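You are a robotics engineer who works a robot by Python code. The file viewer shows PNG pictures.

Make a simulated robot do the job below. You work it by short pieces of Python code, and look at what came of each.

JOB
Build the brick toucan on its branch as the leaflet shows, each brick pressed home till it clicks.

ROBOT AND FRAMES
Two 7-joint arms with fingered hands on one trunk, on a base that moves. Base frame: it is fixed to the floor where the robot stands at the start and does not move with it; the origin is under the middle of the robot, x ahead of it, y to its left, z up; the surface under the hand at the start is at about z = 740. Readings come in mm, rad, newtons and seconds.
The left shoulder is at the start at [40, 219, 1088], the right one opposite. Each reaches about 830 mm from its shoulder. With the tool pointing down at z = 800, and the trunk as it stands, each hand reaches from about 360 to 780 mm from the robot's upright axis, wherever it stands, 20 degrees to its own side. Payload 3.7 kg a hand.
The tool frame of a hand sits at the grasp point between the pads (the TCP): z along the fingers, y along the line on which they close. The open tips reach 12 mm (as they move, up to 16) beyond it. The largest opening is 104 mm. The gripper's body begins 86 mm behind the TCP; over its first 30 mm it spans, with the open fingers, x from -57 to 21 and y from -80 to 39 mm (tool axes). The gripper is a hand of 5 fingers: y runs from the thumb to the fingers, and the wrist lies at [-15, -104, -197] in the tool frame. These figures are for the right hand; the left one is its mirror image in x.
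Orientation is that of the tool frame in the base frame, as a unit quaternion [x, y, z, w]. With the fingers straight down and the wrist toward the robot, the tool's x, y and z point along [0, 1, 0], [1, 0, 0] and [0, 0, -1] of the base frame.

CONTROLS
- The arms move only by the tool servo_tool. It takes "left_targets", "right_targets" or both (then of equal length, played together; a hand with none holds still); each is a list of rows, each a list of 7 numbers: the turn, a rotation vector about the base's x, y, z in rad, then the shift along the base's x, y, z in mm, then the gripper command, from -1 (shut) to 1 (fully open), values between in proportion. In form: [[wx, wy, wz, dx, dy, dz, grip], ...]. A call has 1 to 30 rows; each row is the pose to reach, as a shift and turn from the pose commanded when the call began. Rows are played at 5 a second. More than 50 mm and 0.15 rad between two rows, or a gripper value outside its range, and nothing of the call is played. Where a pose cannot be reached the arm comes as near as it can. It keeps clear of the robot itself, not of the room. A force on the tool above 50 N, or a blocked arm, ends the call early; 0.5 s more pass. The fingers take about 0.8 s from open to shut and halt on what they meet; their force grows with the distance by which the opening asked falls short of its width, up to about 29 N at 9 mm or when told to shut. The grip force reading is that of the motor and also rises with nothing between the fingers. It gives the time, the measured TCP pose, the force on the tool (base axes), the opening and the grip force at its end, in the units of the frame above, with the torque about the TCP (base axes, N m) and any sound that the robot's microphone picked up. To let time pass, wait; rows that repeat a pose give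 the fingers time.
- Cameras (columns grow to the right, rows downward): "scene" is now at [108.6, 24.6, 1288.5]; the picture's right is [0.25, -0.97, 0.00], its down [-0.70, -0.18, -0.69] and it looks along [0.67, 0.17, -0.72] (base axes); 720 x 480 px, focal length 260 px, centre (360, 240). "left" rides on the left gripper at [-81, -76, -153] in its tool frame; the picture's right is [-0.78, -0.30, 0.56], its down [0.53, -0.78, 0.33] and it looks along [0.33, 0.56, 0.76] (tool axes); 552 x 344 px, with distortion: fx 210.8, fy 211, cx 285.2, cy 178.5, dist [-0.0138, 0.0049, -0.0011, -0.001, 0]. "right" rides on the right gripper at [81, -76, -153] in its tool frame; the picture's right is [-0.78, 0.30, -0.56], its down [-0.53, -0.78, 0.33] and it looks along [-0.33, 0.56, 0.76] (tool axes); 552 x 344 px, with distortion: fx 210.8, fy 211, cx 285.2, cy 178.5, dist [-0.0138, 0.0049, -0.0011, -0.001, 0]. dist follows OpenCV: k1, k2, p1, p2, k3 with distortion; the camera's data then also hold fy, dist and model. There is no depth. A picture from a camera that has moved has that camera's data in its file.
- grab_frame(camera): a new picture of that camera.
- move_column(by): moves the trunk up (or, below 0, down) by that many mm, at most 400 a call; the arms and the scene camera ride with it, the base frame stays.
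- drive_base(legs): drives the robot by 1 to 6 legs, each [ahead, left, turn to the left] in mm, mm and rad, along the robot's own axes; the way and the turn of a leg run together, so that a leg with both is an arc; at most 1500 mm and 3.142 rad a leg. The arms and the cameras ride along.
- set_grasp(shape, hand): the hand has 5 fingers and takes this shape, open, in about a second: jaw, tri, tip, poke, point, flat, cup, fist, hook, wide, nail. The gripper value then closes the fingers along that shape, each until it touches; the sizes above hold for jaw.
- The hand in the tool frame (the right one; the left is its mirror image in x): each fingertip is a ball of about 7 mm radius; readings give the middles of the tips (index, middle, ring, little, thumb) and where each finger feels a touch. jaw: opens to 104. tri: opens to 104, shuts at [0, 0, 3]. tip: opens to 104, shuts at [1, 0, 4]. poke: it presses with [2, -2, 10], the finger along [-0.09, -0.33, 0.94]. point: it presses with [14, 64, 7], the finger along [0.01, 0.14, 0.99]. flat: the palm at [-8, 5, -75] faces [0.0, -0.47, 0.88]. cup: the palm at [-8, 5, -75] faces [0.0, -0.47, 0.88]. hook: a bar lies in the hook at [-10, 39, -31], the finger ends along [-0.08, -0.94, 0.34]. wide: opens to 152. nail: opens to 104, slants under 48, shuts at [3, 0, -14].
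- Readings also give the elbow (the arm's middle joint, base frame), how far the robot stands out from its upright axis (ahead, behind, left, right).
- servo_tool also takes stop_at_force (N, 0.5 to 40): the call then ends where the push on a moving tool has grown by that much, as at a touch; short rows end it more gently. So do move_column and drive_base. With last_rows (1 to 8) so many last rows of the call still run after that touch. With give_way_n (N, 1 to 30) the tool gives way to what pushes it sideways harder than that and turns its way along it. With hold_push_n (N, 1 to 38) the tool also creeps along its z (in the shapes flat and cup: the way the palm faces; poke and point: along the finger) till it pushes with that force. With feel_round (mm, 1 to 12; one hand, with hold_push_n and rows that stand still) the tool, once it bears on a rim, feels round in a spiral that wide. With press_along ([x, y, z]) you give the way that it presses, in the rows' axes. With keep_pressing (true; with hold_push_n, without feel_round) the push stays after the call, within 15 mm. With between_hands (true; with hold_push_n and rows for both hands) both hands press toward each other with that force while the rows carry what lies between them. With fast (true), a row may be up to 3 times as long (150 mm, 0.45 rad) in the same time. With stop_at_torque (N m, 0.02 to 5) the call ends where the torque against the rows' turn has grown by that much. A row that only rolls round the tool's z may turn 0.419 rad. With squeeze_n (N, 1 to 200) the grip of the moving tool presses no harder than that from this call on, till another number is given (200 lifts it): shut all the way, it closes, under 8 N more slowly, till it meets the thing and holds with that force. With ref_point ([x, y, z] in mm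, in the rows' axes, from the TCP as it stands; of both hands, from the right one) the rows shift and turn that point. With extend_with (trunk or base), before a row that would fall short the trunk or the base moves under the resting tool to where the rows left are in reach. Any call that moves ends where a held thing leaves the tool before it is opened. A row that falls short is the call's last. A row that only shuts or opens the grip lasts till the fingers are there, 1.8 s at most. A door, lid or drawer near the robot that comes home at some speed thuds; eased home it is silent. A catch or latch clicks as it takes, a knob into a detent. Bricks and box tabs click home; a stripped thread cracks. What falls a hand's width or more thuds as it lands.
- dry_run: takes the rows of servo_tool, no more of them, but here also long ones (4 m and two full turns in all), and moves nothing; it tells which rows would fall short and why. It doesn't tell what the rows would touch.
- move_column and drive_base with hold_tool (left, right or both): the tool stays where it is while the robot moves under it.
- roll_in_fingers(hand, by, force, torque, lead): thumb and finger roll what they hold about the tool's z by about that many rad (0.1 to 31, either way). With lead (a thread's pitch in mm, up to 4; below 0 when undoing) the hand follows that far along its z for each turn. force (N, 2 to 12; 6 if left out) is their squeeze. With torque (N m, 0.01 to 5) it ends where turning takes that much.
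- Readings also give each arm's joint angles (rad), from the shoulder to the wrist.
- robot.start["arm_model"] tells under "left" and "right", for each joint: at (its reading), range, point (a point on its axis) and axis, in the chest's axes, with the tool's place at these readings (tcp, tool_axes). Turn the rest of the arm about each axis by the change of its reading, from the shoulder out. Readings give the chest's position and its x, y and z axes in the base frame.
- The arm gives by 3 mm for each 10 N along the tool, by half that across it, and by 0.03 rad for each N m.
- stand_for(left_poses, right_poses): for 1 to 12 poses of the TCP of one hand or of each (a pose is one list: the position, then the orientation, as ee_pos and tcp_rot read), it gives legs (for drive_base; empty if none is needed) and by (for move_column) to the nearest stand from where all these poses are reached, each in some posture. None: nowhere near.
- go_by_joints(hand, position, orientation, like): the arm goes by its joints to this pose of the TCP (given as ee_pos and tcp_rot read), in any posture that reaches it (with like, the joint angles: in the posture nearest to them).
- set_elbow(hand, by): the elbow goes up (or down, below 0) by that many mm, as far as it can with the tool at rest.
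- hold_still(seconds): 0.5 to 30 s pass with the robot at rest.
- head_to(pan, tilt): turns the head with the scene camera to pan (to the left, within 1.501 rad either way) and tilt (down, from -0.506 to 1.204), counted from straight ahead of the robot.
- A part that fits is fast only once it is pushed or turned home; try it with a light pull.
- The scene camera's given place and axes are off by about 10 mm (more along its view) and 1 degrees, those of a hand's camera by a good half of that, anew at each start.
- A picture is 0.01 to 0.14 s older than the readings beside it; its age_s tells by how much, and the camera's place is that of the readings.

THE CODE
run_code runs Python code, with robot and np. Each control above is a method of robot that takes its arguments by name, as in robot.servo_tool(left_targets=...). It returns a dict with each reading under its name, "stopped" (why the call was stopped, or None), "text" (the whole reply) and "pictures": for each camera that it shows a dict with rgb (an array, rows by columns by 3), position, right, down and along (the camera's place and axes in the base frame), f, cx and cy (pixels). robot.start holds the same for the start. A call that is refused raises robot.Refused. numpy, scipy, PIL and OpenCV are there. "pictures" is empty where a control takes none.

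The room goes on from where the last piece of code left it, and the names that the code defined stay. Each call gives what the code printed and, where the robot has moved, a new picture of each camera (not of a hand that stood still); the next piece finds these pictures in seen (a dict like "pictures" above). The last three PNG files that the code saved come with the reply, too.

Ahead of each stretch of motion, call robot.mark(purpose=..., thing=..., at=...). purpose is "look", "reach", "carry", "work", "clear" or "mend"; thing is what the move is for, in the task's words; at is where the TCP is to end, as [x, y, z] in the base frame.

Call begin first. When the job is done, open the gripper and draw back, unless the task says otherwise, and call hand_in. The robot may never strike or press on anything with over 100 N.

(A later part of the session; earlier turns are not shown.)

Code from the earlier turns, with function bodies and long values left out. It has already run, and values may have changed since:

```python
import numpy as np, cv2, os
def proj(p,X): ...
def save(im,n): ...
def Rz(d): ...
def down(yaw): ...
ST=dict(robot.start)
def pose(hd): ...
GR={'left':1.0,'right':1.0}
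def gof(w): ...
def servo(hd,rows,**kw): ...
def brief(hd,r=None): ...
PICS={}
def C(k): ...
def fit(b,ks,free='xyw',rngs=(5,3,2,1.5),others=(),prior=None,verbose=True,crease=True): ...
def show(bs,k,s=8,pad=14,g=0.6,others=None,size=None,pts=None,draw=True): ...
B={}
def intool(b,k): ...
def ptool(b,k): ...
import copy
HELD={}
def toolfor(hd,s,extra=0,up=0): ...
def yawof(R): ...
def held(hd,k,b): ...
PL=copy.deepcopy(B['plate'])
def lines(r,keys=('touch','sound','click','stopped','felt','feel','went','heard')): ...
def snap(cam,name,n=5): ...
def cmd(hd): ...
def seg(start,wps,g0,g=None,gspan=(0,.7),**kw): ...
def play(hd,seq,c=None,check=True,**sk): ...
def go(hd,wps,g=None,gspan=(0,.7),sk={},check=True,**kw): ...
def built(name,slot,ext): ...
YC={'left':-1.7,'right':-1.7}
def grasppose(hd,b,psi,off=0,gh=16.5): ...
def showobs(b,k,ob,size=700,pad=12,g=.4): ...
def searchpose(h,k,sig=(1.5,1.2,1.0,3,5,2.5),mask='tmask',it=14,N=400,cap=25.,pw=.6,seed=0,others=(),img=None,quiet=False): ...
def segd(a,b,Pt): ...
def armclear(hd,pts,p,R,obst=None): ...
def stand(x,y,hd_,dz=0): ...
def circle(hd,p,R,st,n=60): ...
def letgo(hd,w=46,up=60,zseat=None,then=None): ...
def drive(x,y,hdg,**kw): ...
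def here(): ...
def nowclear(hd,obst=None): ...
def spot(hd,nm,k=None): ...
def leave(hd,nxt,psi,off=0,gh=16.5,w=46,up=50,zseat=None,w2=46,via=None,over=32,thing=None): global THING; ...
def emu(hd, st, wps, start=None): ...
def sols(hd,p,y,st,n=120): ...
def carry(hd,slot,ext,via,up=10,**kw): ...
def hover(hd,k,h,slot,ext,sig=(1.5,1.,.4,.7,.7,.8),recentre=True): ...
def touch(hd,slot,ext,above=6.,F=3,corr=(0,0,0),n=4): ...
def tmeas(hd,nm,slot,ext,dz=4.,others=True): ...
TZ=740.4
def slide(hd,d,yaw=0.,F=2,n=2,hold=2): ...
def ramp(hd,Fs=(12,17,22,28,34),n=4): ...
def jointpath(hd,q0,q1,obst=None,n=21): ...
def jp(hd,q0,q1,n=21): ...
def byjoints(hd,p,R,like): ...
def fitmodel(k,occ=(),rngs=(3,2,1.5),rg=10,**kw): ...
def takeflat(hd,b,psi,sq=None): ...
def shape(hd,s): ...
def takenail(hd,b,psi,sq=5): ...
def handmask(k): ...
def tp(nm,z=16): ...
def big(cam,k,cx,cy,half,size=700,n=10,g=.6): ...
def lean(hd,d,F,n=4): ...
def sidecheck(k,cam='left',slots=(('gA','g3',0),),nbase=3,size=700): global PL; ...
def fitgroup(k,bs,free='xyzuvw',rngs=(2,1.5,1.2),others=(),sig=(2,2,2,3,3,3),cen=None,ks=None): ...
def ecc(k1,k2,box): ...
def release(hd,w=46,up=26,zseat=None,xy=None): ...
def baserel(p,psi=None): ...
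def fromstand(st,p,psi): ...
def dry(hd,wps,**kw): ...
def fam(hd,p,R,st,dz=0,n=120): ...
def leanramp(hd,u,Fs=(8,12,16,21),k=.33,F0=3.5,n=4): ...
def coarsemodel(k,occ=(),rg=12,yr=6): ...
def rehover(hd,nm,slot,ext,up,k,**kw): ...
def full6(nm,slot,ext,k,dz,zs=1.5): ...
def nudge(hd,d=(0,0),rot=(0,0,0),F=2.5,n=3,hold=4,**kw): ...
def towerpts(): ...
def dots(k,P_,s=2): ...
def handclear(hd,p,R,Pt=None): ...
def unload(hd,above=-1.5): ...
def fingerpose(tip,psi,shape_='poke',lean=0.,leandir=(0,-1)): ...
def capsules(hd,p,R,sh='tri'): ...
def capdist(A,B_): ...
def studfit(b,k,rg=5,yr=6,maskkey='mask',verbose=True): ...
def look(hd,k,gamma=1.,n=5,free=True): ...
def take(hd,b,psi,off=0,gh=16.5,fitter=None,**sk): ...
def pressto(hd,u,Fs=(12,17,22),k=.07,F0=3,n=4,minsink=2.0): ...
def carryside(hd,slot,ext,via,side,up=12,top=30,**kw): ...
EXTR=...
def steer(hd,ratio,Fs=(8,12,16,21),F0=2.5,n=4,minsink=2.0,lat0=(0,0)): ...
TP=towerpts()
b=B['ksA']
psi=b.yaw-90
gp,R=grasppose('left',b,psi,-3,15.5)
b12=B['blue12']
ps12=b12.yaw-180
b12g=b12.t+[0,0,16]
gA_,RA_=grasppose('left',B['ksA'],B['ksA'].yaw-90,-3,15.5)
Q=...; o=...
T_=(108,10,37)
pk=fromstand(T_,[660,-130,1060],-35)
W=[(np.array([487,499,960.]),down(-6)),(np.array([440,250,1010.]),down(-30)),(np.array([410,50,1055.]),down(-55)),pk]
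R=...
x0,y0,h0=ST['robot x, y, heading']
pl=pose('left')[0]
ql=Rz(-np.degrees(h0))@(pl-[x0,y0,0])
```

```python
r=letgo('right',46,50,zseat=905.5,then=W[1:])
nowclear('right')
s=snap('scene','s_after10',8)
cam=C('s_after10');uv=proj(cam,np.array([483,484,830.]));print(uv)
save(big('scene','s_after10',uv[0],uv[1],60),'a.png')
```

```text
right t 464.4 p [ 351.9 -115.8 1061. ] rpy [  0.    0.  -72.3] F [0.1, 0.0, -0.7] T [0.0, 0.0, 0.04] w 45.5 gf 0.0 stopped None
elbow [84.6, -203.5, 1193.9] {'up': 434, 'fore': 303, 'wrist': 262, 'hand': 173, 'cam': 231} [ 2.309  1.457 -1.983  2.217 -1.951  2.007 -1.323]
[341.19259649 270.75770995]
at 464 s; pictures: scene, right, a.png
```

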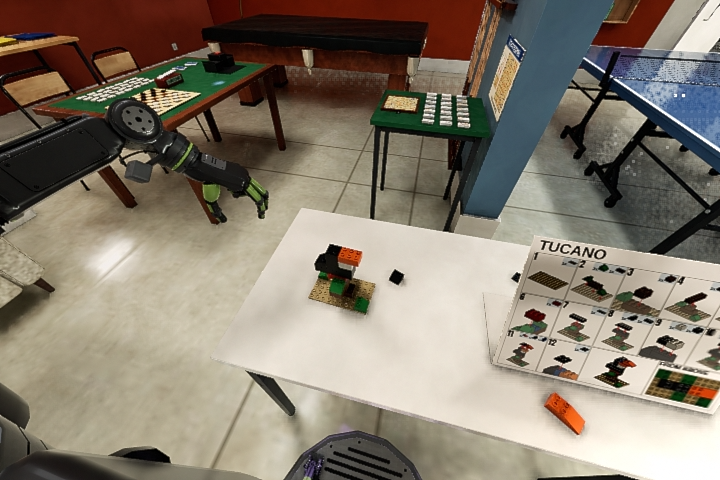

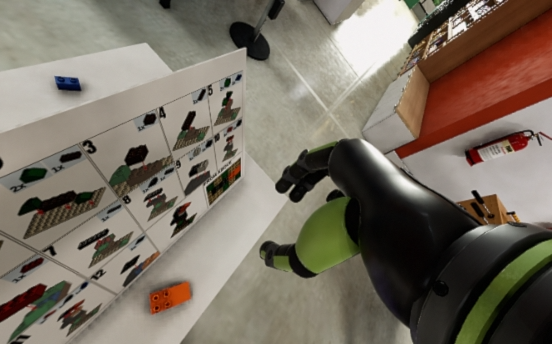

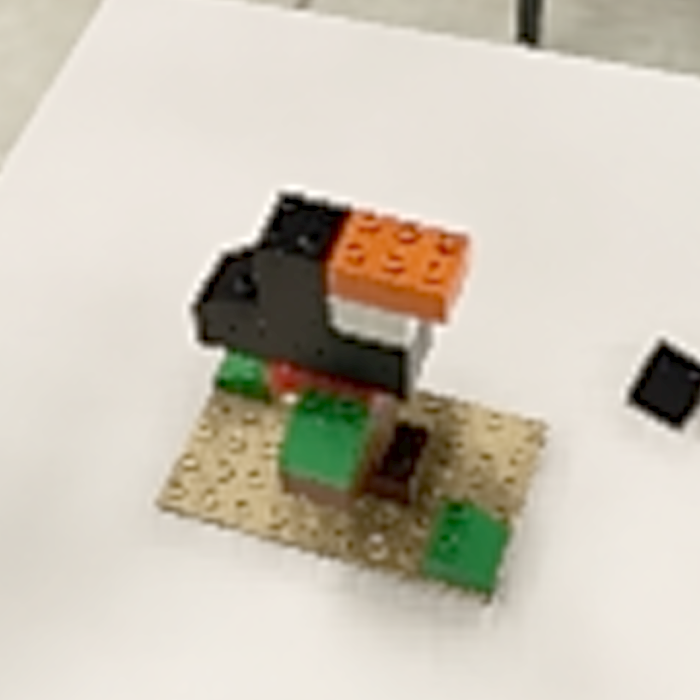

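```python
for st in [(108,10,38),(108,5,35),(106,5,33),(108,10,35),(108,15,40)]:
    print(st,'R',emu('right',st,[((660,-130,1060),-35),((710,-150,985),-60),((735,-158,890),-100),((743.5,-159,790),-116.6),((743.5,-159,757),-116.6)]))
    print('     L',emu('left',st,[((400,480,990),10),((520,370,960),50),((558,349,850),69.5),((558,349,790),69.5),((558,349,756),69.5)]))
print(ST['chest position'],ST['robot x, y, heading'])
```

```text
(108, 10, 38) R ok
     L ok
(108, 5, 35) R ok
     L ok
(106, 5, 33) R ok
     L ok
(108, 10, 35) R ok
     L ok
(108, 15, 40) R row 1, 2 (row 1: joint 6 at its end (1 is at the shoulder); short by 14.0 mm and 0.017 rad; another posture of the arm reaches the last pose; with extend_with the robot looks for a place from which the rows are in reach)
     L ok
[2.7, 327.0, 1162.6] [-2.4, 329.7, -0.005]
at 464 s; pictures: scene
```

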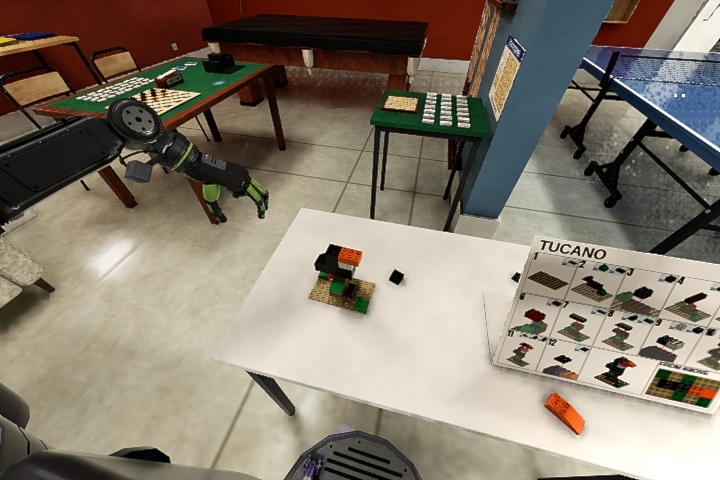

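```python
THING='blue 1x2 brick'
robot.mark(purpose='reach',thing=THING,at=[743.5,-159.2,757.])
shape('right','tip')
drive(107,8,36)
nowclear('right');nowclear('left')
```

```text
right t 465.3 p [ 351.9 -115.8 1061. ] rpy [  0.    0.  -72.3] F [1.2, 1.0, 0.5] T [0.0, 0.03, -0.01] w 90.5 gf 0.1 stopped None
[[1.0, 58.4, 1.9], [-9.0, -4.1, -43.6], [-24.7, -6.7, -54.9], [-35.8, -7.5, -62.3], [0.2, -59.0, 1.2]]
base 110.2 5.2 35.9 stopped None
left t 468.4 p [268.1 582.  974.8] rpy [ -0.1   0.1 -23.9] F [0.5, 0.6, -0.4] T [0.01, -0.03, 0.01] w 61.8 gf 0.0 stopped None
right t 468.4 p [ 655.3 -144.9 1060.9] rpy [  0.   0. -36.] F [-0.1, 0.0, 0.6] T [-0.01, -0.01, 0.0] w 91.0 gf 0.1 stopped None
elbow [494.1, -374.7, 1193.7] {'up': 141, 'fore': 146, 'wrist': 159, 'hand': 78, 'cam': 202} [ 2.307  1.457 -1.984  2.218 -1.953  2.009 -1.323]
elbow [-82.7, 508.0, 1146.3] {'up': 525, 'fore': 610, 'wrist': 568, 'hand': 481, 'cam': 558} [ 1.361  1.311 -1.276  1.557  1.998 -1.225 -0.874]
at 469 s; pictures: scene, right, left
```

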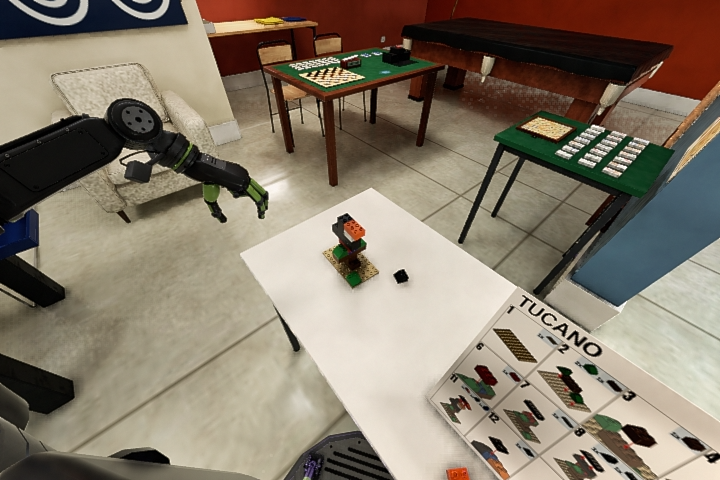

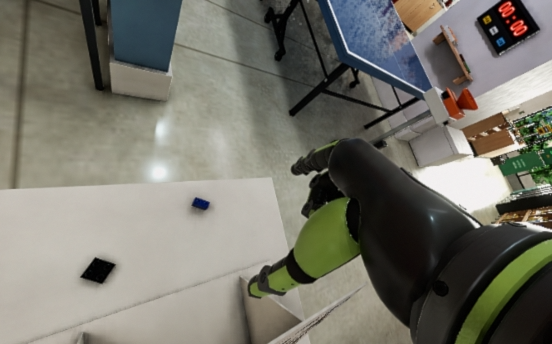

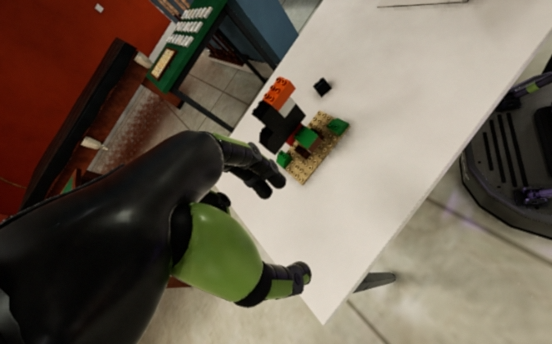

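```python
b=spot('right','blue12','p_blue12_a');print(b.t,b.yaw)
W=[(np.array([710,-150,985.]),down(-60)),(np.array([735,-158,890.]),down(-100)),(np.array([743.5,-159,790.]),down(-116.6)),(np.array([743.5,-159,757.]),down(-116.6))]
for i in range(1,5):
    d=dry('right',W[:i]);print(d['text'][:600]);print(handclear('right',*W[i-1]))
```

```text
read-cmd [ 0.1 -1.4  0.6] [0.   0.   0.13]
blue12 [ 740.8 -156.8  740.4] rpy [ 0.   0.  62.5] n 112 med 0.14 bias -0.26 sd [0.17 0.2  1.13]
    was [ 743.5 -159.2  740.4] 63.4
[ 740.78744057 -156.78888588  740.4       ] 62.537410243977895
every row is in reach
right fingertips at the last pose, as now bent (base frame): [[740.0, -200.0, 983.0], [700.0, -151.0, 1032.0], [685.0, -157.0, 1040.0], [675.0, -161.0, 1047.0], [680.0, -98.0, 984.0]]
108
every row is in reach
right fingertips at the last pose, as now bent (base frame): [[726.0, -216.0, 888.0], [727.0, -153.0, 937.0], [712.0, -147.0, 945.0], [701.0, -144.0, 952.0], [745.0, -99.0, 889.0]]
119
every row is in reach
right fingertips at the last pose, as now bent (base frame): [[718.0, -212.0, 788.0], [737.0, -152.0, 837.0], [724.0, -142.0, 845.0], [715.0, -136.0, 852.0], [770.0, -106.0, 789.0]]
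114
every row is in reach
right fingertips at the last pose, as now bent (base frame): [[718.0, -212.0, 755.0], [737.0, -152.0, 804.0], [724.0, -142.0, 812.0], [715.0, -136.0, 819.0], [770.0, -106.0, 756.0]]
108
at 476 s; pictures: scene, a.png
```

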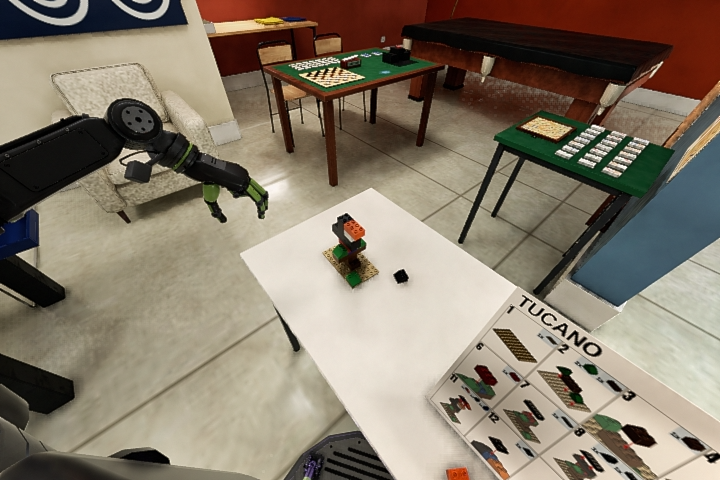

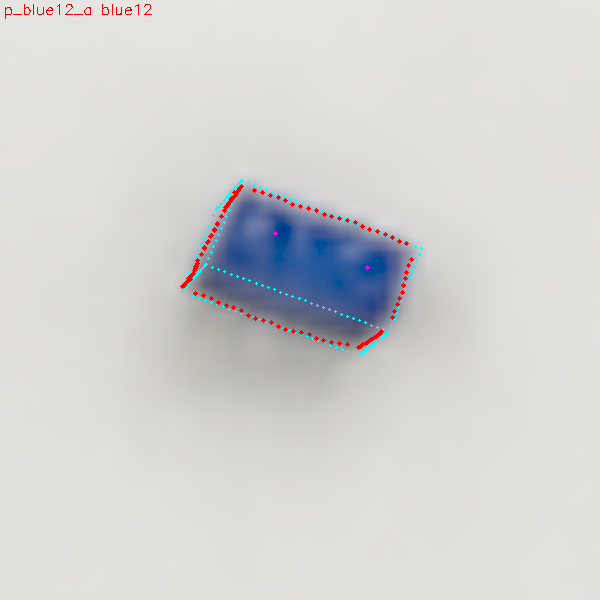

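```python
B['blue12']=b
print(fam('right',np.array([741,-157,757.]),down(-117.5),(110.2,5.2,35.9),74))
print(fam('right',np.array([735,-157,880.]),down(-104),(110.2,5.2,35.9),74))
robot.mark(purpose='reach',thing=THING,at=[741.,-157.,757.])
r=go('right',[(np.array([710,-150,985.]),down(-62)),(np.array([735,-157,880.]),down(-106))],g=gof(54),vmax=36,acc=11,blend=18,sk=dict())
nowclear('right');print(ST['right_fingertips'])
```

```text
1020:-47(q3 -0.9 q6 1.97) 1058:-11(q3 -1.4 q6 1.83) 1110:43(q3 -2.0 q6 1.61) 1146:76(q3 -2.5 q6 1.41) 1146:76(q3 -2.5 q6 1.41) q4 1.01
1137:67(q3 -1.6 q6 1.97) 1137:68(q3 -1.7 q6 1.97) 1149:79(q3 -1.8 q6 1.92) 1186:112(q3 -2.2 q6 1.78) 1225:138(q3 -2.5 q6 1.61) q4 1.41
right t 479.9 p [ 735.5 -157.9  881.2] rpy [  -0.2   -0.3 -106. ] F [-0.6, -0.3, 0.6] T [-0.01, -0.04, 0.0] w 52.5 gf 0.1 stopped None
elbow [566.9, -262.5, 1179.6] {'up': 109, 'fore': 109, 'wrist': 143, 'hand': 122, 'cam': 200} [ 1.737  1.051 -2.103  1.4   -1.637  1.813 -0.351]
[[-0.6, 34.7, 4.1], [-9.1, -3.4, -46.7], [-24.7, -6.7, -54.9], [-36.5, -8.4, -60.7], [0.3, -35.0, 3.8]]
at 480 s; pictures: scene, right
```

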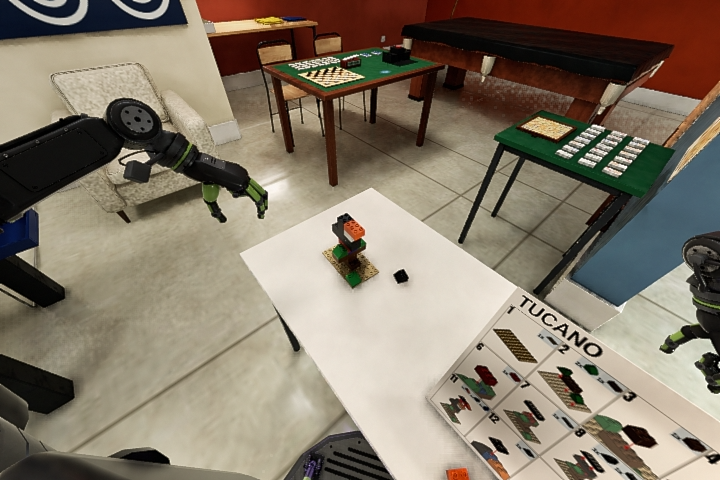

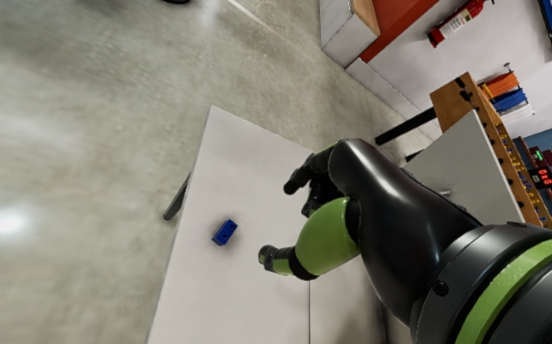

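```python
b=spot('right','blue12','p_blue12_b');B['blue12']=b
psi=b.yaw-180;gp,R=grasppose('right',b,psi,0,15);print(gp,psi,YC)
r=go('right',[(gp+[0,0,55],R),(gp+[0,0,26],R)],g=gof(48),vmax=30,acc=10,blend=12)
nowclear('right')
b=spot('right','blue12','p_blue12_c')
```

```text
read-cmd [ 0.2 -0.8  0.8] [-0.2   0.26  0.01]
blue12 [ 744.  -157.7  740.4] rpy [ 0.   0.  62.4] n 134 med 0.11 bias -0.26 sd [0.12 0.11 0.65]
    was [ 740.8 -156.8  740.4] 62.5
[ 743.02891847 -159.62195455  755.4       ] -117.56903614527847 {'left': -1.7, 'right': -2.2}
right t 481.8 p [ 743.4 -159.8  780.5] rpy [ 1.000e-01 -1.000e-01 -1.175e+02] F [0.0, -0.4, -0.4] T [-0.01, 0.01, 0.02] w 47.4 gf 0.2 stopped None
elbow [579.3, -218.4, 1132.2] {'up': 64, 'fore': 65, 'wrist': 167, 'hand': 112, 'cam': 224} [ 1.457  0.901 -2.094  1.075 -1.524  1.618 -0.284]
read-cmd [ 0.7 -0.4 -0.9] [-0.14 -0.08  0.02]
blue12 [ 742.5 -157.1  740.4] rpy [ 0.   0.  63.6] n 118 med 0.09 bias -0.32 sd [0.1  0.11 0.59]
    was [ 744.  -157.7  740.4] 62.4
at 482 s; pictures: scene, right, a.png
```

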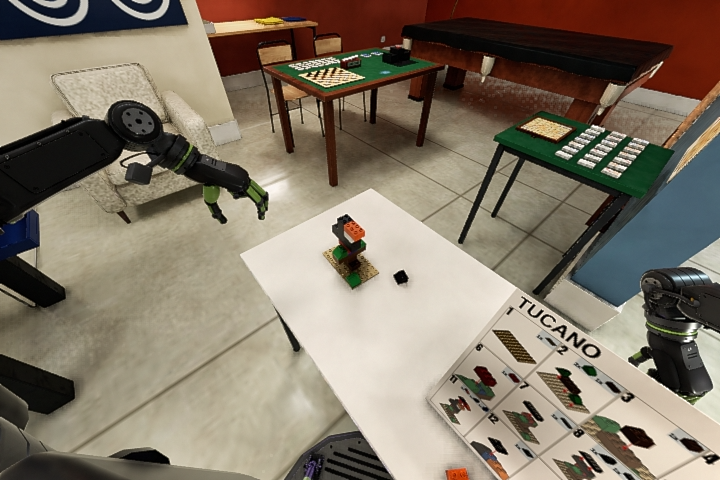

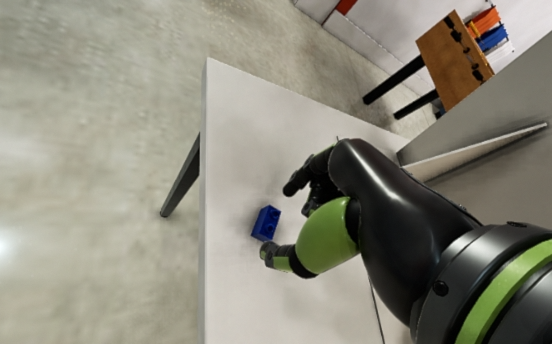

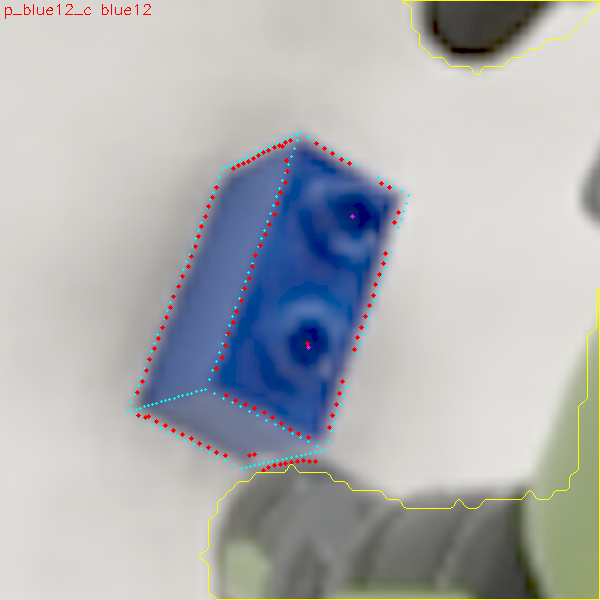

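```python
B['blue12']=b;psi=b.yaw-180;hd='right'
gp,R=grasppose(hd,b,psi,0,15);c=cmd(hd);print(ST['right_fingertips'])
robot.mark(purpose='reach',thing=THING,at=gp.tolist())
mid=np.array([gp[0],gp[1],(c[0][2]*2+gp[2])/3])
r=play(hd,seg(c,[(mid,R),(gp,R)],GR[hd],vmax=10,acc=6,wmax=.05,blend=4),c,stop_at_force=5)
nowclear('right')
k='g_blue12';look(hd,k);h=copy.deepcopy(b);h.t[2]=TZ-.6*(pose(hd)[0][2]-cmd(hd)[0][2]);ob=fit(h,[k],rngs=(4,2.5,1.5));ptool(h,k);save(showobs(h,k,ob,600,20),'a.png')
```

```text
[[-0.4, 31.2, 4.5], [-9.1, -3.4, -46.7], [-24.7, -6.7, -54.9], [-36.5, -8.4, -60.7], [-0.4, -31.7, 3.3]]
right t 483.4 p [ 741.7 -160.6  753.6] rpy [   0.2   -0.2 -116.2] F [-0.6, 1.0, -1.3] T [0.0, 0.0, 0.0] w 47.4 gf 0.1 stopped None
elbow [579.3, -211.6, 1119.4] {'up': 50, 'fore': 51, 'wrist': 160, 'hand': 105, 'cam': 218} [ 1.396  0.869 -2.093  1.028 -1.527  1.569 -0.304]
read-cmd [-0.4 -1.3 -1.8] [-0.25 -0.06  0.15]
blue12 [ 744.3 -157.1  741.5] rpy [ 0.   0.  63.3] n 122 med 0.08 bias -0.52 sd [0.12 0.11 0.6 ]
blue12 in tool [ 1.  -3.  13.9] rot [ 0.1 -0.1 89.6]
at 483 s; pictures: scene, right, a.png
```

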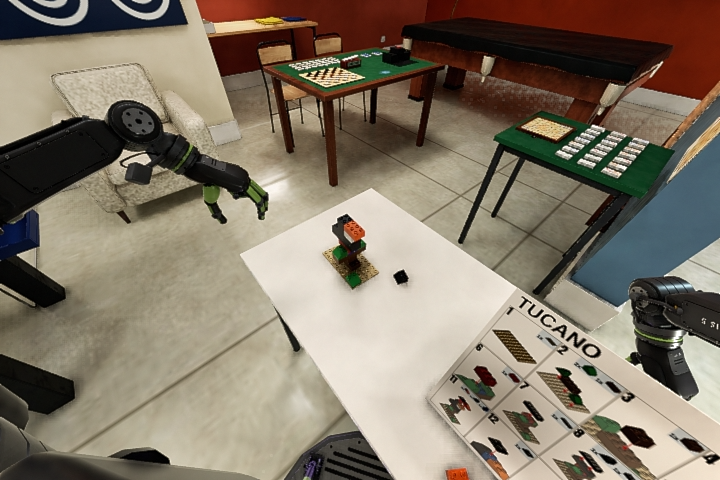

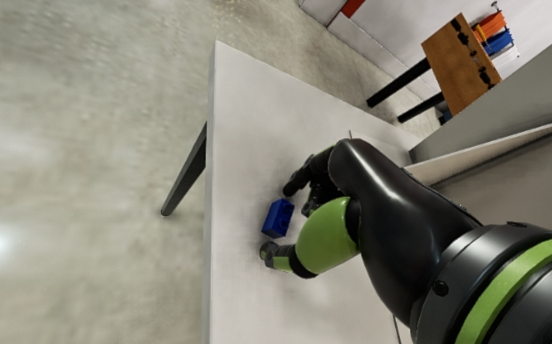

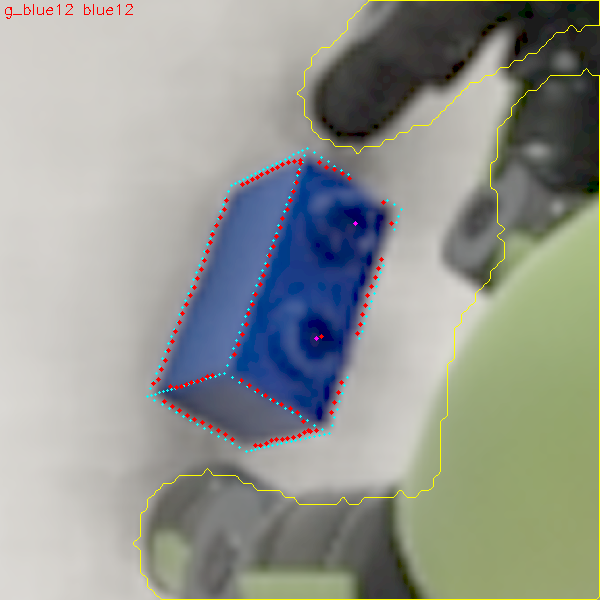

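```python
d=R@[1.1,0,0]
r=servo(hd,[[0,0,0,float(d[0]),float(d[1]),0,gof(42)],[0,0,0,float(d[0]),float(d[1]),0,gof(38)],[0,0,0,float(d[0]),float(d[1]),0,-1.],[0,0,0,float(d[0]),float(d[1]),0,-1.]],squeeze_n=14);brief(hd);lines(r,('touch','heard'));print(ST['right_fingertips'])
k='h_blue12';look(hd,k,free=False);h2=copy.deepcopy(h);ob=fit(h2,[k],rngs=(4,2.5,1.5));ptool(h2,k);save(showobs(h2,k,ob,600,20),'a.png')
```

```text
right t 485.0 p [ 742.6 -160.3  754.4] rpy [   0.2   -0.2 -116.2] F [-1.3, 0.2, -0.1] T [0.03, -0.02, -0.02] w 25.4 gf 14.6 stopped None
    right_touch: [[0.1, 14.4, 3.6], -, -, -, [0.4, -17.3, 3.0]]
[[0.6, 19.5, 4.0], [-8.5, -4.1, -50.1], [-25.3, -7.5, -58.2], [-35.8, -7.7, -63.8], [0.3, -21.8, 2.9]]
blue12 [ 743.9 -157.3  741.5] rpy [ 0.   0.  63.3] n 77 med 0.07 bias -0.48 sd [0.12 0.16 0.61]
blue12 in tool [-0.2 -3.3 12.9] rot [ 0.2 -0.2 89.6]
at 485 s; pictures: scene, right, a.png
```

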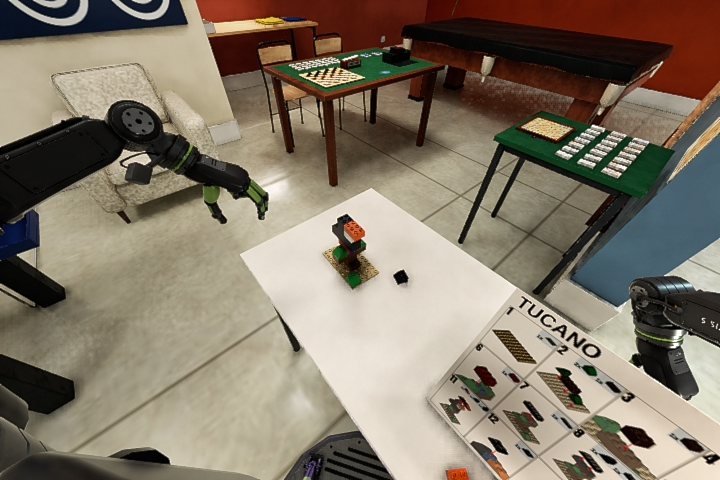

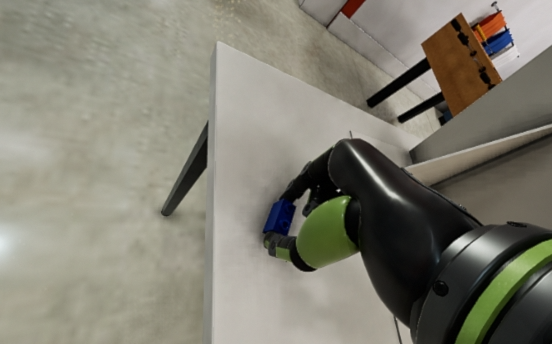

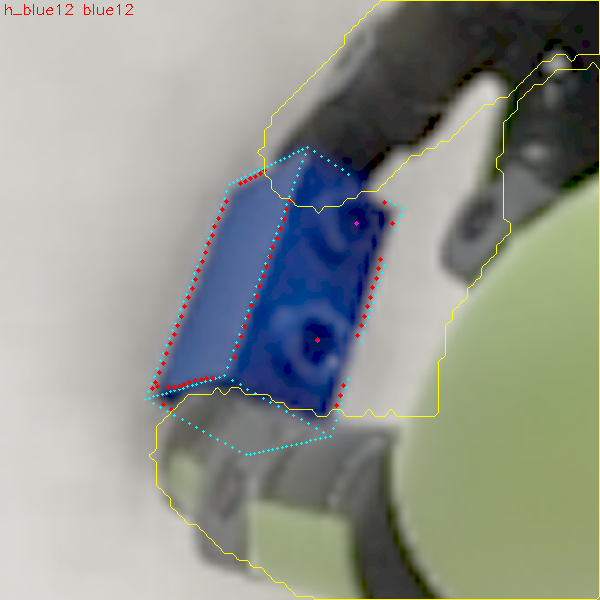

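```python
Rt,tt=intool(h2,k);HELD['right']=(Rt,np.array([tt[0],tt[1],13.5]));print(HELD['right'])
robot.mark(purpose='carry',thing=THING,at=[660.,-135.,1062.])
c=cmd('right')
r=go('right',[(c[0]+[0,0,40],c[1]),(np.array([735,-157,880.]),down(-106)),(np.array([712,-150,985.]),down(-64)),(np.array([660,-135,1062.]),down(-38))],vmax=36,acc=10,blend=16)
nowclear('right');print(ST['right_fingertips'])
k='l_blue12';look('right',k);hh=searchpose(held('right',k,B['blue12']),k,(1.5,1.,.4,.7,3,.8));ptool(hh,k);save(show([hh],k,size=600,pad=12),'a.png')
```

```text
(array([[ 0.00735429, -0.99996888,  0.0028554 ],
       [-0.99996711, -0.00734445,  0.00344128],
       [-0.0034202 , -0.00288061, -0.99999   ]]), array([-0.19153968, -3.26093683, 13.5       ]))
right t 488.7 p [ 661.  -135.5 1061.4] rpy [  0.1   0.2 -37.9] F [-0.8, -0.1, 0.1] T [-0.02, 0.0, -0.01] w 23.7 gf 13.6 stopped None
    right_touch: [[0.9, 14.4, 4.6], -, -, -, [0.4, -17.5, 3.6]]
elbow [503.5, -364.1, 1201.8] {'up': 143, 'fore': 150, 'wrist': 162, 'hand': 84, 'cam': 205} [ 2.224  1.415 -1.92   2.185 -1.941  2.012 -1.272]
[[0.6, 19.5, 4.0], [-7.6, -3.4, -57.9], [-24.5, -5.2, -64.1], [-37.1, -6.2, -69.9], [0.3, -21.8, 2.9]]
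read-cmd [ 0.8  0.2 -0.6] [0.21 0.1  0.05]
search [-1.   0.5 -0.1 -0.  -1.4 -0.7] score [177.9] from [159.4] blue12 in tool [-1.4 -2.8 13.4] rot [ 1.5 -0.2 90.3]
blue12 in tool [-1.4 -2.8 13.4] rot [ 1.5 -0.2 90.3]
at 489 s; pictures: scene, right, a.png
```

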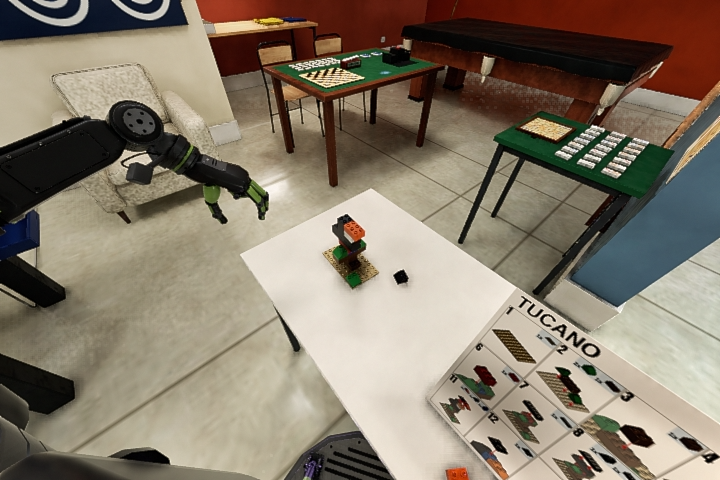

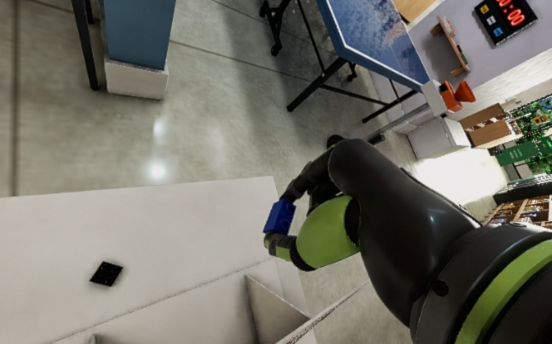

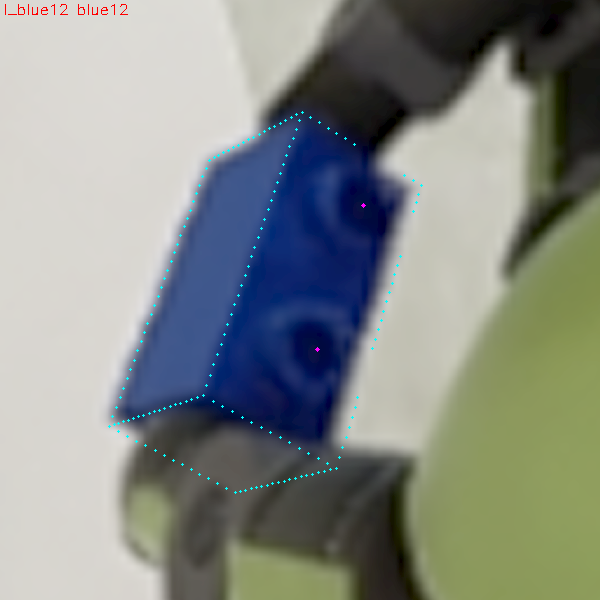

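```python
TP=towerpts()
b=B['ksA'];print(b.t,b.yaw,b.nx,b.ny if hasattr(b,'ny') else '',b.V.round(1).tolist(),b.studs)
gp,R=grasppose('left',b,69.5,-3,15.5)
W=[(np.array([400,450,1000.]),down(15)),(np.array([525,355,960.]),down(55)),(gp+[0,0,110],R),(gp+[0,0,32],R)]
c=cmd('left');sq=seg(c,W,GR['left'],vmax=38,acc=12,blend=20)
print([ (handclear('left',p,R_,TP),handclear('left',p,R_)) for p,R_,g in sq])
print(dry('left',W)['text'].split('\n')[0])
print(fam('left',gp,R,(110.2,5.2,35.9),74))
ch,Rb=here();Q,Wp=circle('left',gp,R,(ch,Rb),100)
for i in np.argsort(Wp[:,3,2])[::max(1,len(Q)//8)]: print(Wp[i,3].round(),Q[i].round(2),{k:round(v) for k,v in armclear('left',Wp[i],gp,R,TP).items()})
```

```text
[558.17893728 348.6979013  740.4       ] 159.45485195280196 2 2 [[-15.9, -15.9, 0.0], [15.9, -15.9, 0.0], [15.9, -15.9, 7.0], [0.0, -15.9, 19.2], [-15.9, -15.9, 19.2], [-15.9, 15.9, 0.0], [15.9, 15.9, 0.0], [15.9, 15.9, 7.0], [0.0, 15.9, 19.2], [-15.9, 15.9, 19.2]] [[-8. -8.]
 [-8.  8.]]
[(176, 478), (164, 465), (145, 445), (125, 421), (109, 398), (96, 372), (86, 333), (74, 296), (62, 260), (57, 227), (56, 197), (58, 171), (67, 150), (67, 132), (66, 119), (49, 114), (40, 106), (40, 103), (42, 102), (44, 102)]
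every row is in reach
928:98(q3 -0.7 q6 -1.52) 969:98(q3 -1.2 q6 -1.55) 995:98(q3 -1.4 q6 -1.51) 1055:98(q3 -1.8 q6 -1.39) 1114:98(q3 -2.2 q6 -1.19) q4 1.10
[221. 302. 943.] [ 0.74 -0.09 -0.88  1.1  -0.13 -1.55  1.38] {'up': 218, 'fore': 126, 'wrist': 99, 'hand': 54, 'cam': 156}
[230. 340. 973.] [ 0.9   0.   -1.18  1.1   0.16 -1.54  1.57] {'up': 199, 'fore': 115, 'wrist': 99, 'hand': 54, 'cam': 156}
[234. 349. 984.] [ 0.94  0.02 -1.27  1.1   0.25 -1.53  1.62] {'up': 196, 'fore': 112, 'wrist': 99, 'hand': 54, 'cam': 156}
[ 248.  368. 1020.] [ 1.09  0.05 -1.53  1.1   0.49 -1.47  1.77] {'up': 191, 'fore': 110, 'wrist': 99, 'hand': 54, 'cam': 156}
[ 259.  374. 1049.] [ 1.2   0.04 -1.73  1.1   0.66 -1.41  1.88] {'up': 195, 'fore': 112, 'wrist': 99, 'hand': 54, 'cam': 156}
[ 262.  374. 1055.] [ 1.23  0.03 -1.77  1.1   0.7  -1.39  1.9 ] {'up': 196, 'fore': 113, 'wrist': 99, 'hand': 54, 'cam': 156}
[ 268.  374. 1069.] [ 1.28  0.02 -1.87  1.1   0.78 -1.35  1.94] {'up': 200, 'fore': 115, 'wrist': 99, 'hand': 54, 'cam': 156}
[ 270.  373. 1073.] [ 1.29  0.02 -1.89  1.1   0.8  -1.34  1.95] {'up': 201, 'fore': 116, 'wrist': 99, 'hand': 54, 'cam': 156}
[ 280.  368. 1096.] [ 1.38 -0.02 -2.05  1.1   0.94 -1.26  2.02] {'up': 210, 'fore': 121, 'wrist': 99, 'hand': 54, 'cam': 156}
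[ 280.  368. 1096.] [ 1.38 -0.02 -2.06  1.1   0.94 -1.26  2.02] {'up': 211, 'fore': 122, 'wrist': 99, 'hand': 54, 'cam': 156}
[ 304.  338. 1145.] [ 1.55 -0.16 -2.42  1.1   1.27 -1.05  2.14] {'up': 241, 'fore': 134, 'wrist': 99, 'hand': 54, 'cam': 156}
at 489 s; pictures: scene
```

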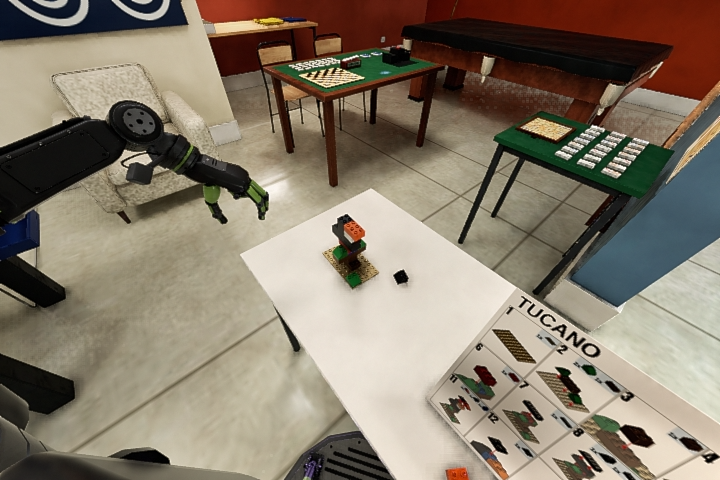

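```python
THING='black slope brick';robot.mark(purpose='reach',thing=THING,at=gp.tolist())
W=[(np.array([400,435,1005.]),down(15)),(np.array([540,338,965.]),down(58)),(gp+[5,-8,110],R),(gp+[0,0,32],R)]
r=go('left',W,g=gof(46),gspan=(.3,.8),vmax=38,acc=12,blend=20)
nowclear('left',TP);nowclear('left')
b=spot('left','ksA')
```

```text
left t 493.3 p [561.5 347.3 788.8] rpy [ 0.2  0.  69.4] F [0.3, 0.5, -0.7] T [-0.01, 0.03, 0.0] w 46.1 gf 0.1 stopped None
    right_touch: [[0.4, 15.7, 3.7], -, -, -, [-1.1, -15.3, 2.4]]
elbow [256.0, 384.8, 1052.5] {'up': 197, 'fore': 125, 'wrist': 110, 'hand': 45, 'cam': 165} [ 1.229  0.066 -1.651  1.189  0.651 -1.501  1.84 ]
elbow [256.0, 384.8, 1052.5] {'up': 319, 'fore': 93, 'wrist': 90, 'hand': 105, 'cam': 115} [ 1.229  0.066 -1.651  1.189  0.651 -1.501  1.84 ]
read-cmd [-0.1 -1.8  1.2] [ 0.04  0.23 -0.12]
ksA [559.7 350.4 740.4] rpy [  0.    0.  159.5] n 151 med 0.06 bias -0.47 sd [0.08 0.11 0.51]
    was [558.2 348.7 740.4] 159.5
at 493 s; pictures: scene, left, a.png
```

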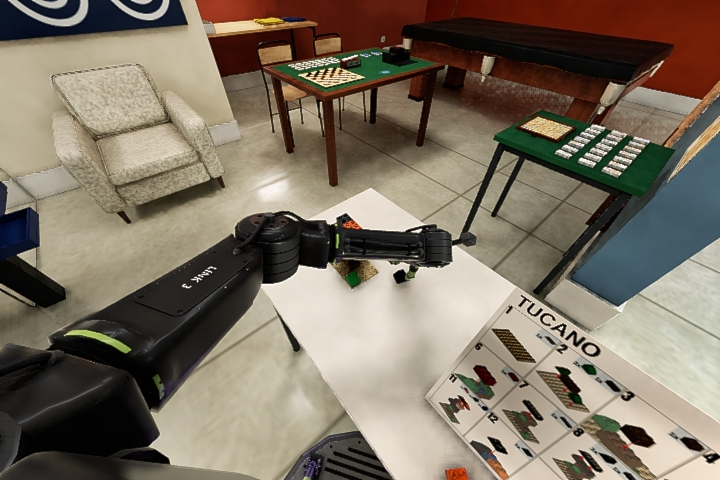

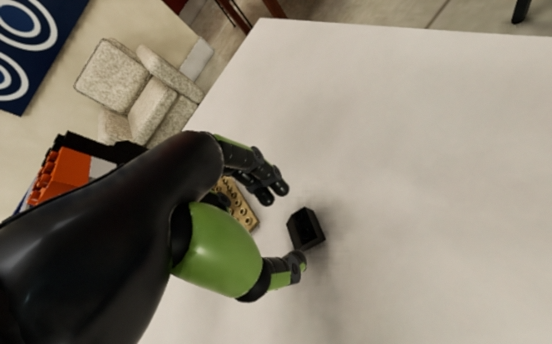

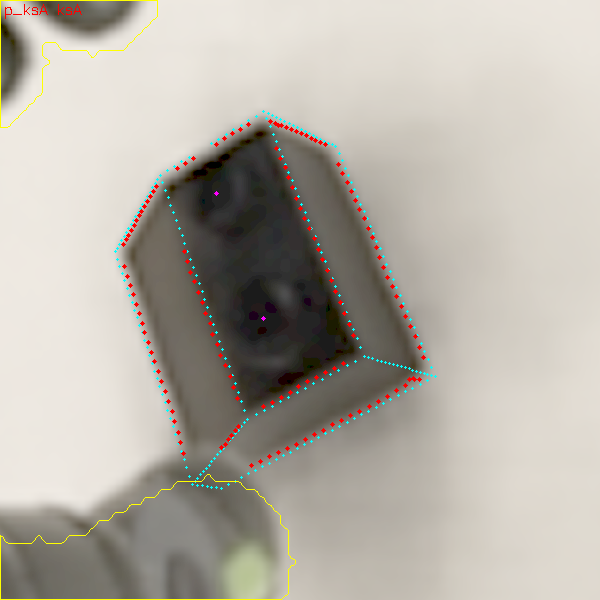

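```python
B['ksA']=b
h=take('left',b,b.yaw-90,-3,15.5,squeeze_n=20)
print(HELD['left'],ST['left_fingertips'])
k='h_ksA';look('left',k,free=False);h2=copy.deepcopy(h);ob=fit(h2,[k],rngs=(4,2.5,1.5));ptool(h2,k);save(showobs(h2,k,ob,600,20),'a.png')
```

```text
left t 495.9 p [562.3 351.1 755.2] rpy [ 0.2  0.  69.4] F [-0.3, 0.3, 0.4] T [0.02, 0.01, 0.01] w 46.1 gf 0.0 stopped None
    right_touch: [[-0.3, 15.4, 4.6], -, -, -, [0.3, -16.2, 3.2]]
read-cmd [-0.6  0.  -0.4] [ 0.04  0.23 -0.1 ]
ksA [560.  348.  740.6] rpy [  0.    0.  159.2] n 162 med 0.05 bias -0.44 sd [0.09 0.12 0.49]
ksA in tool [ 1.6 -3.9 15. ] rot [-0.   0.1 -0.2]
left t 497.2 p [562.2 351.1 755.2] rpy [ 0.2  0.  69.4] F [-0.4, -0.1, -0.7] T [-0.01, 0.03, 0.01] w 27.2 gf 20.5 stopped None
    left_touch: [[-8.5, 14.4, 4.0], [9.8, 15.1, 2.8], -, -, [0.4, -17.1, 2.5]]
    right_touch: [[-0.5, 14.3, 4.5], -, -, -, [-0.8, -15.4, 2.8]]
(array([[ 1.00000000e+00,  3.26046022e-16,  0.00000000e+00],
       [ 2.66696759e-16, -1.00000000e+00,  0.00000000e+00],
       [ 0.00000000e+00,  0.00000000e+00, -1.00000000e+00]]), array([ 1.61694033, -1.7       , 14.95086382])) [[-8.5, 18.6, 3.7], [9.1, 19.2, 3.2], [24.7, -7.2, -57.6], [35.8, -7.8, -64.0], [-0.5, -22.0, 3.8]]
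ksA [560.  350.4 740.6] rpy [  0.    0.  158.8] n 83 med 0.05 bias -0.38 sd [0.13 0.3  0.65]
ksA in tool [ 1.7 -1.4 14.6] rot [-0.   0.2 -0.5]
at 497 s; pictures: scene, left, a.png
```

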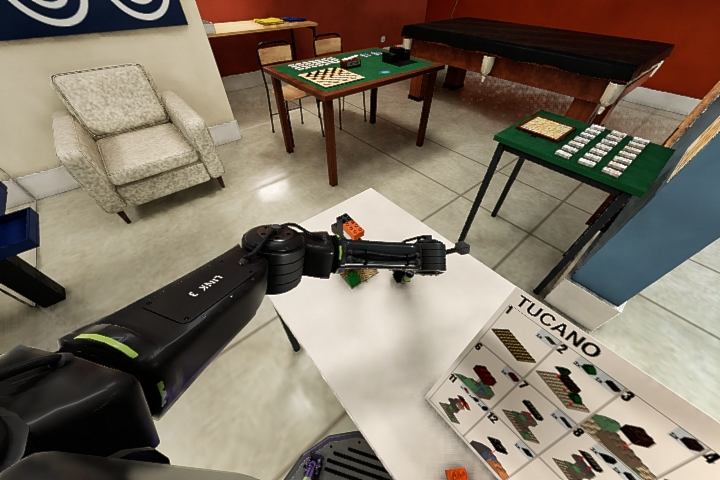

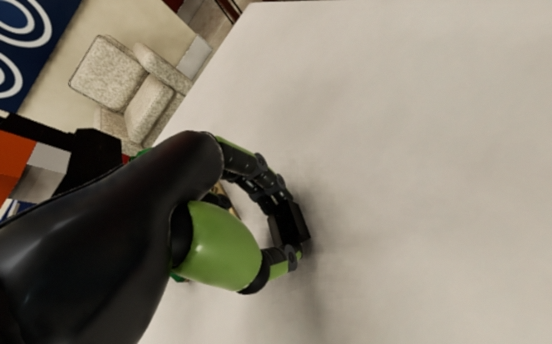

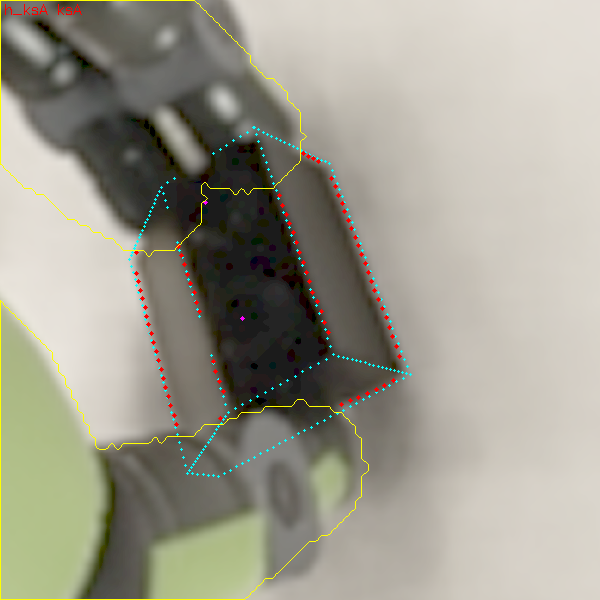

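```python
Rt,tt=intool(h2,k);HELD['left']=(HELD['left'][0],np.array([1.65,-1.6,14.8]))
c=cmd('left');W=[(c[0]+[0,0,35],c[1]),(c[0]+[3,-10,120],c[1]),(np.array([540,338,970.]),down(58)),(np.array([400,435,1005.]),down(22)),(np.array([281,573,990.]),down(-4))]
robot.mark(purpose='carry',thing='black slope brick',at=[281.,573.,990.])
r=go('left',W,vmax=38,acc=11,blend=18)
if r is not None and not r['stopped']:
    robot.mark(purpose='carry',thing='blue 1x2 brick',at=toolfor('right','blue12',0)[0].tolist())
    drive(0,330,0)
    print(ST['left_touch'],ST['right_touch'])
```

```text
left t 502.4 p [281.6 573.1 990.1] rpy [-0.3  0.6 -3.7] F [0.7, -1.0, -0.2] T [0.02, 0.01, 0.0] w 24.2 gf 20.4 stopped None
    left_touch: [[-8.0, 15.4, 4.2], [8.9, 13.4, 3.3], -, -, [-0.6, -17.7, 3.0]]
    right_touch: [[0.7, 15.2, 4.2], -, -, -, [-1.1, -16.1, 2.9]]
base -1.5 331.1 0.1 stopped None
left t 504.6 p [474.6 684.4 989.2] rpy [ -0.5   0.1 -39.9] F [0.9, 0.7, -0.6] T [-0.02, 0.01, -0.03] w 24.4 gf 20.7 stopped None
right t 504.6 p [ 360.2 -109.  1062.4] rpy [ -0.   -0.1 -74.4] F [0.1, 0.4, 0.4] T [-0.02, 0.0, 0.0] w 24.3 gf 13.6 stopped None
[[-9.1, 14.4, 4.2], [8.4, 14.8, 4.4], None, None, [-0.7, -16.5, 3.3]] [[0.6, 14.6, 4.1], None, None, None, [-0.4, -15.8, 2.9]]
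at 505 s; pictures: scene, right, left
```

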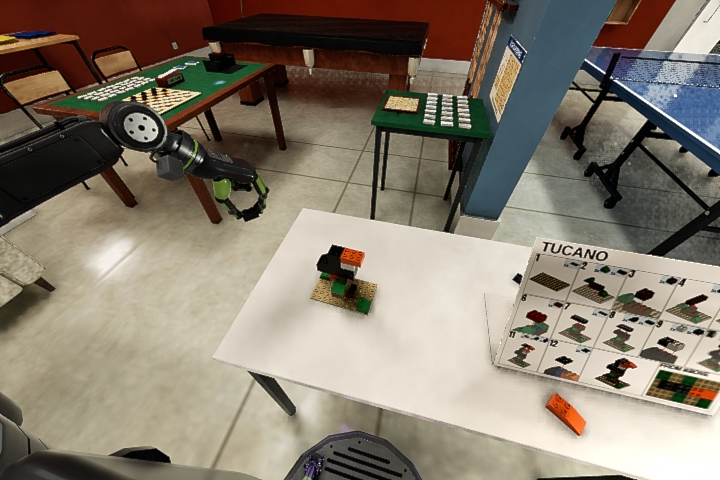

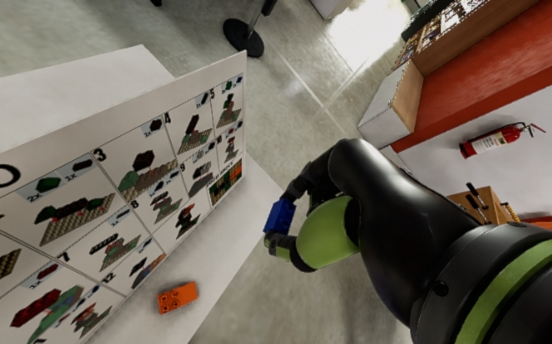

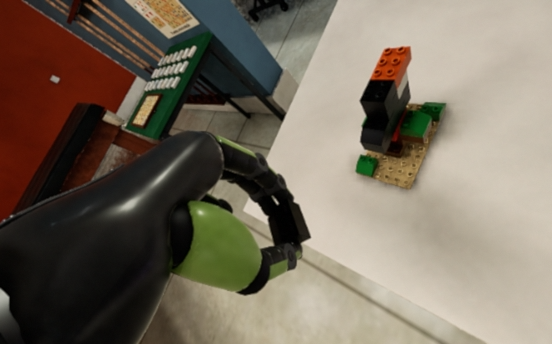

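```python
import os,glob
print([k for k in PICS][:80])
print(sorted(glob.glob('*.png'),key=os.path.getmtime)[:100]);print(os.getcwd())
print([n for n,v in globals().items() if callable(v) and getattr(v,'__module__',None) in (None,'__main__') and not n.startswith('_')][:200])
```

```text
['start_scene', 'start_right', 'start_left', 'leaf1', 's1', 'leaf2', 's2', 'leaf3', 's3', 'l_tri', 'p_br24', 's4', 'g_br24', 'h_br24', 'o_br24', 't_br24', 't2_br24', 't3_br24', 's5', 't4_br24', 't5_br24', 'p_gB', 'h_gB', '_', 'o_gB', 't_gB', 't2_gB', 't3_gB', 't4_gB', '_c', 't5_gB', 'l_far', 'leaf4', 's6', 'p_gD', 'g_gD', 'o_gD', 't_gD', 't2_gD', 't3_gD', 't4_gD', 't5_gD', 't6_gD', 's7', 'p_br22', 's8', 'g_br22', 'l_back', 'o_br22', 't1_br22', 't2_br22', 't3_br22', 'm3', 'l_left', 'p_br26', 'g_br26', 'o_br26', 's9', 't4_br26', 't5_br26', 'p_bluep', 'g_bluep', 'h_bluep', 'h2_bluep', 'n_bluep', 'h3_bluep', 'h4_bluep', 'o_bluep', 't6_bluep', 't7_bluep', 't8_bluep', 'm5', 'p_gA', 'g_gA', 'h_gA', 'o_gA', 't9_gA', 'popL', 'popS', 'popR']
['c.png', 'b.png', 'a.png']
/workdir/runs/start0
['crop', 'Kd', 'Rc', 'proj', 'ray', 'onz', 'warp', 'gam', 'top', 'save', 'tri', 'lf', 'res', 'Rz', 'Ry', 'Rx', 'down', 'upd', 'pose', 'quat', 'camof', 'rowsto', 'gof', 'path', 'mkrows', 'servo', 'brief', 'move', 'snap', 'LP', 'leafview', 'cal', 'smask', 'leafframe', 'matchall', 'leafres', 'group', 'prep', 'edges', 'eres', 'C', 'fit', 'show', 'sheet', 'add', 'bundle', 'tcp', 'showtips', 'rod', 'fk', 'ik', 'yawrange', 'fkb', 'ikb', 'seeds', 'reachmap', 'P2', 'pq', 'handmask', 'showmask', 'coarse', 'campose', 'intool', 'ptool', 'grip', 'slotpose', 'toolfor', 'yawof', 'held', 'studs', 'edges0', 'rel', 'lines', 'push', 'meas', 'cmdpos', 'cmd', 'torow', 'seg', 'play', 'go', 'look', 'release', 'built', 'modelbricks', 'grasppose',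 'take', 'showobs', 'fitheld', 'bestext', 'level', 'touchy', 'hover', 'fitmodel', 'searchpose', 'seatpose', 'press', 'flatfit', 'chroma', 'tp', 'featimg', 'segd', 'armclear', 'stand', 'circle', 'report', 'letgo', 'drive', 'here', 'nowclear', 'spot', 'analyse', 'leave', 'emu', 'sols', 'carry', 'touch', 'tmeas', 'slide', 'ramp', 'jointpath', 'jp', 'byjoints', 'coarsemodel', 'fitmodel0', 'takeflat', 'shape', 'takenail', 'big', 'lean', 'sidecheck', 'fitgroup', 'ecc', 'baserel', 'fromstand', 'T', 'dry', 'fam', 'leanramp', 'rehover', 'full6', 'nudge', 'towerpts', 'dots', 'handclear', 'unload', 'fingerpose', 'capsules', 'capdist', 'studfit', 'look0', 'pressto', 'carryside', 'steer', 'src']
at 505 s; pictures: none, as the robot has not moved
```

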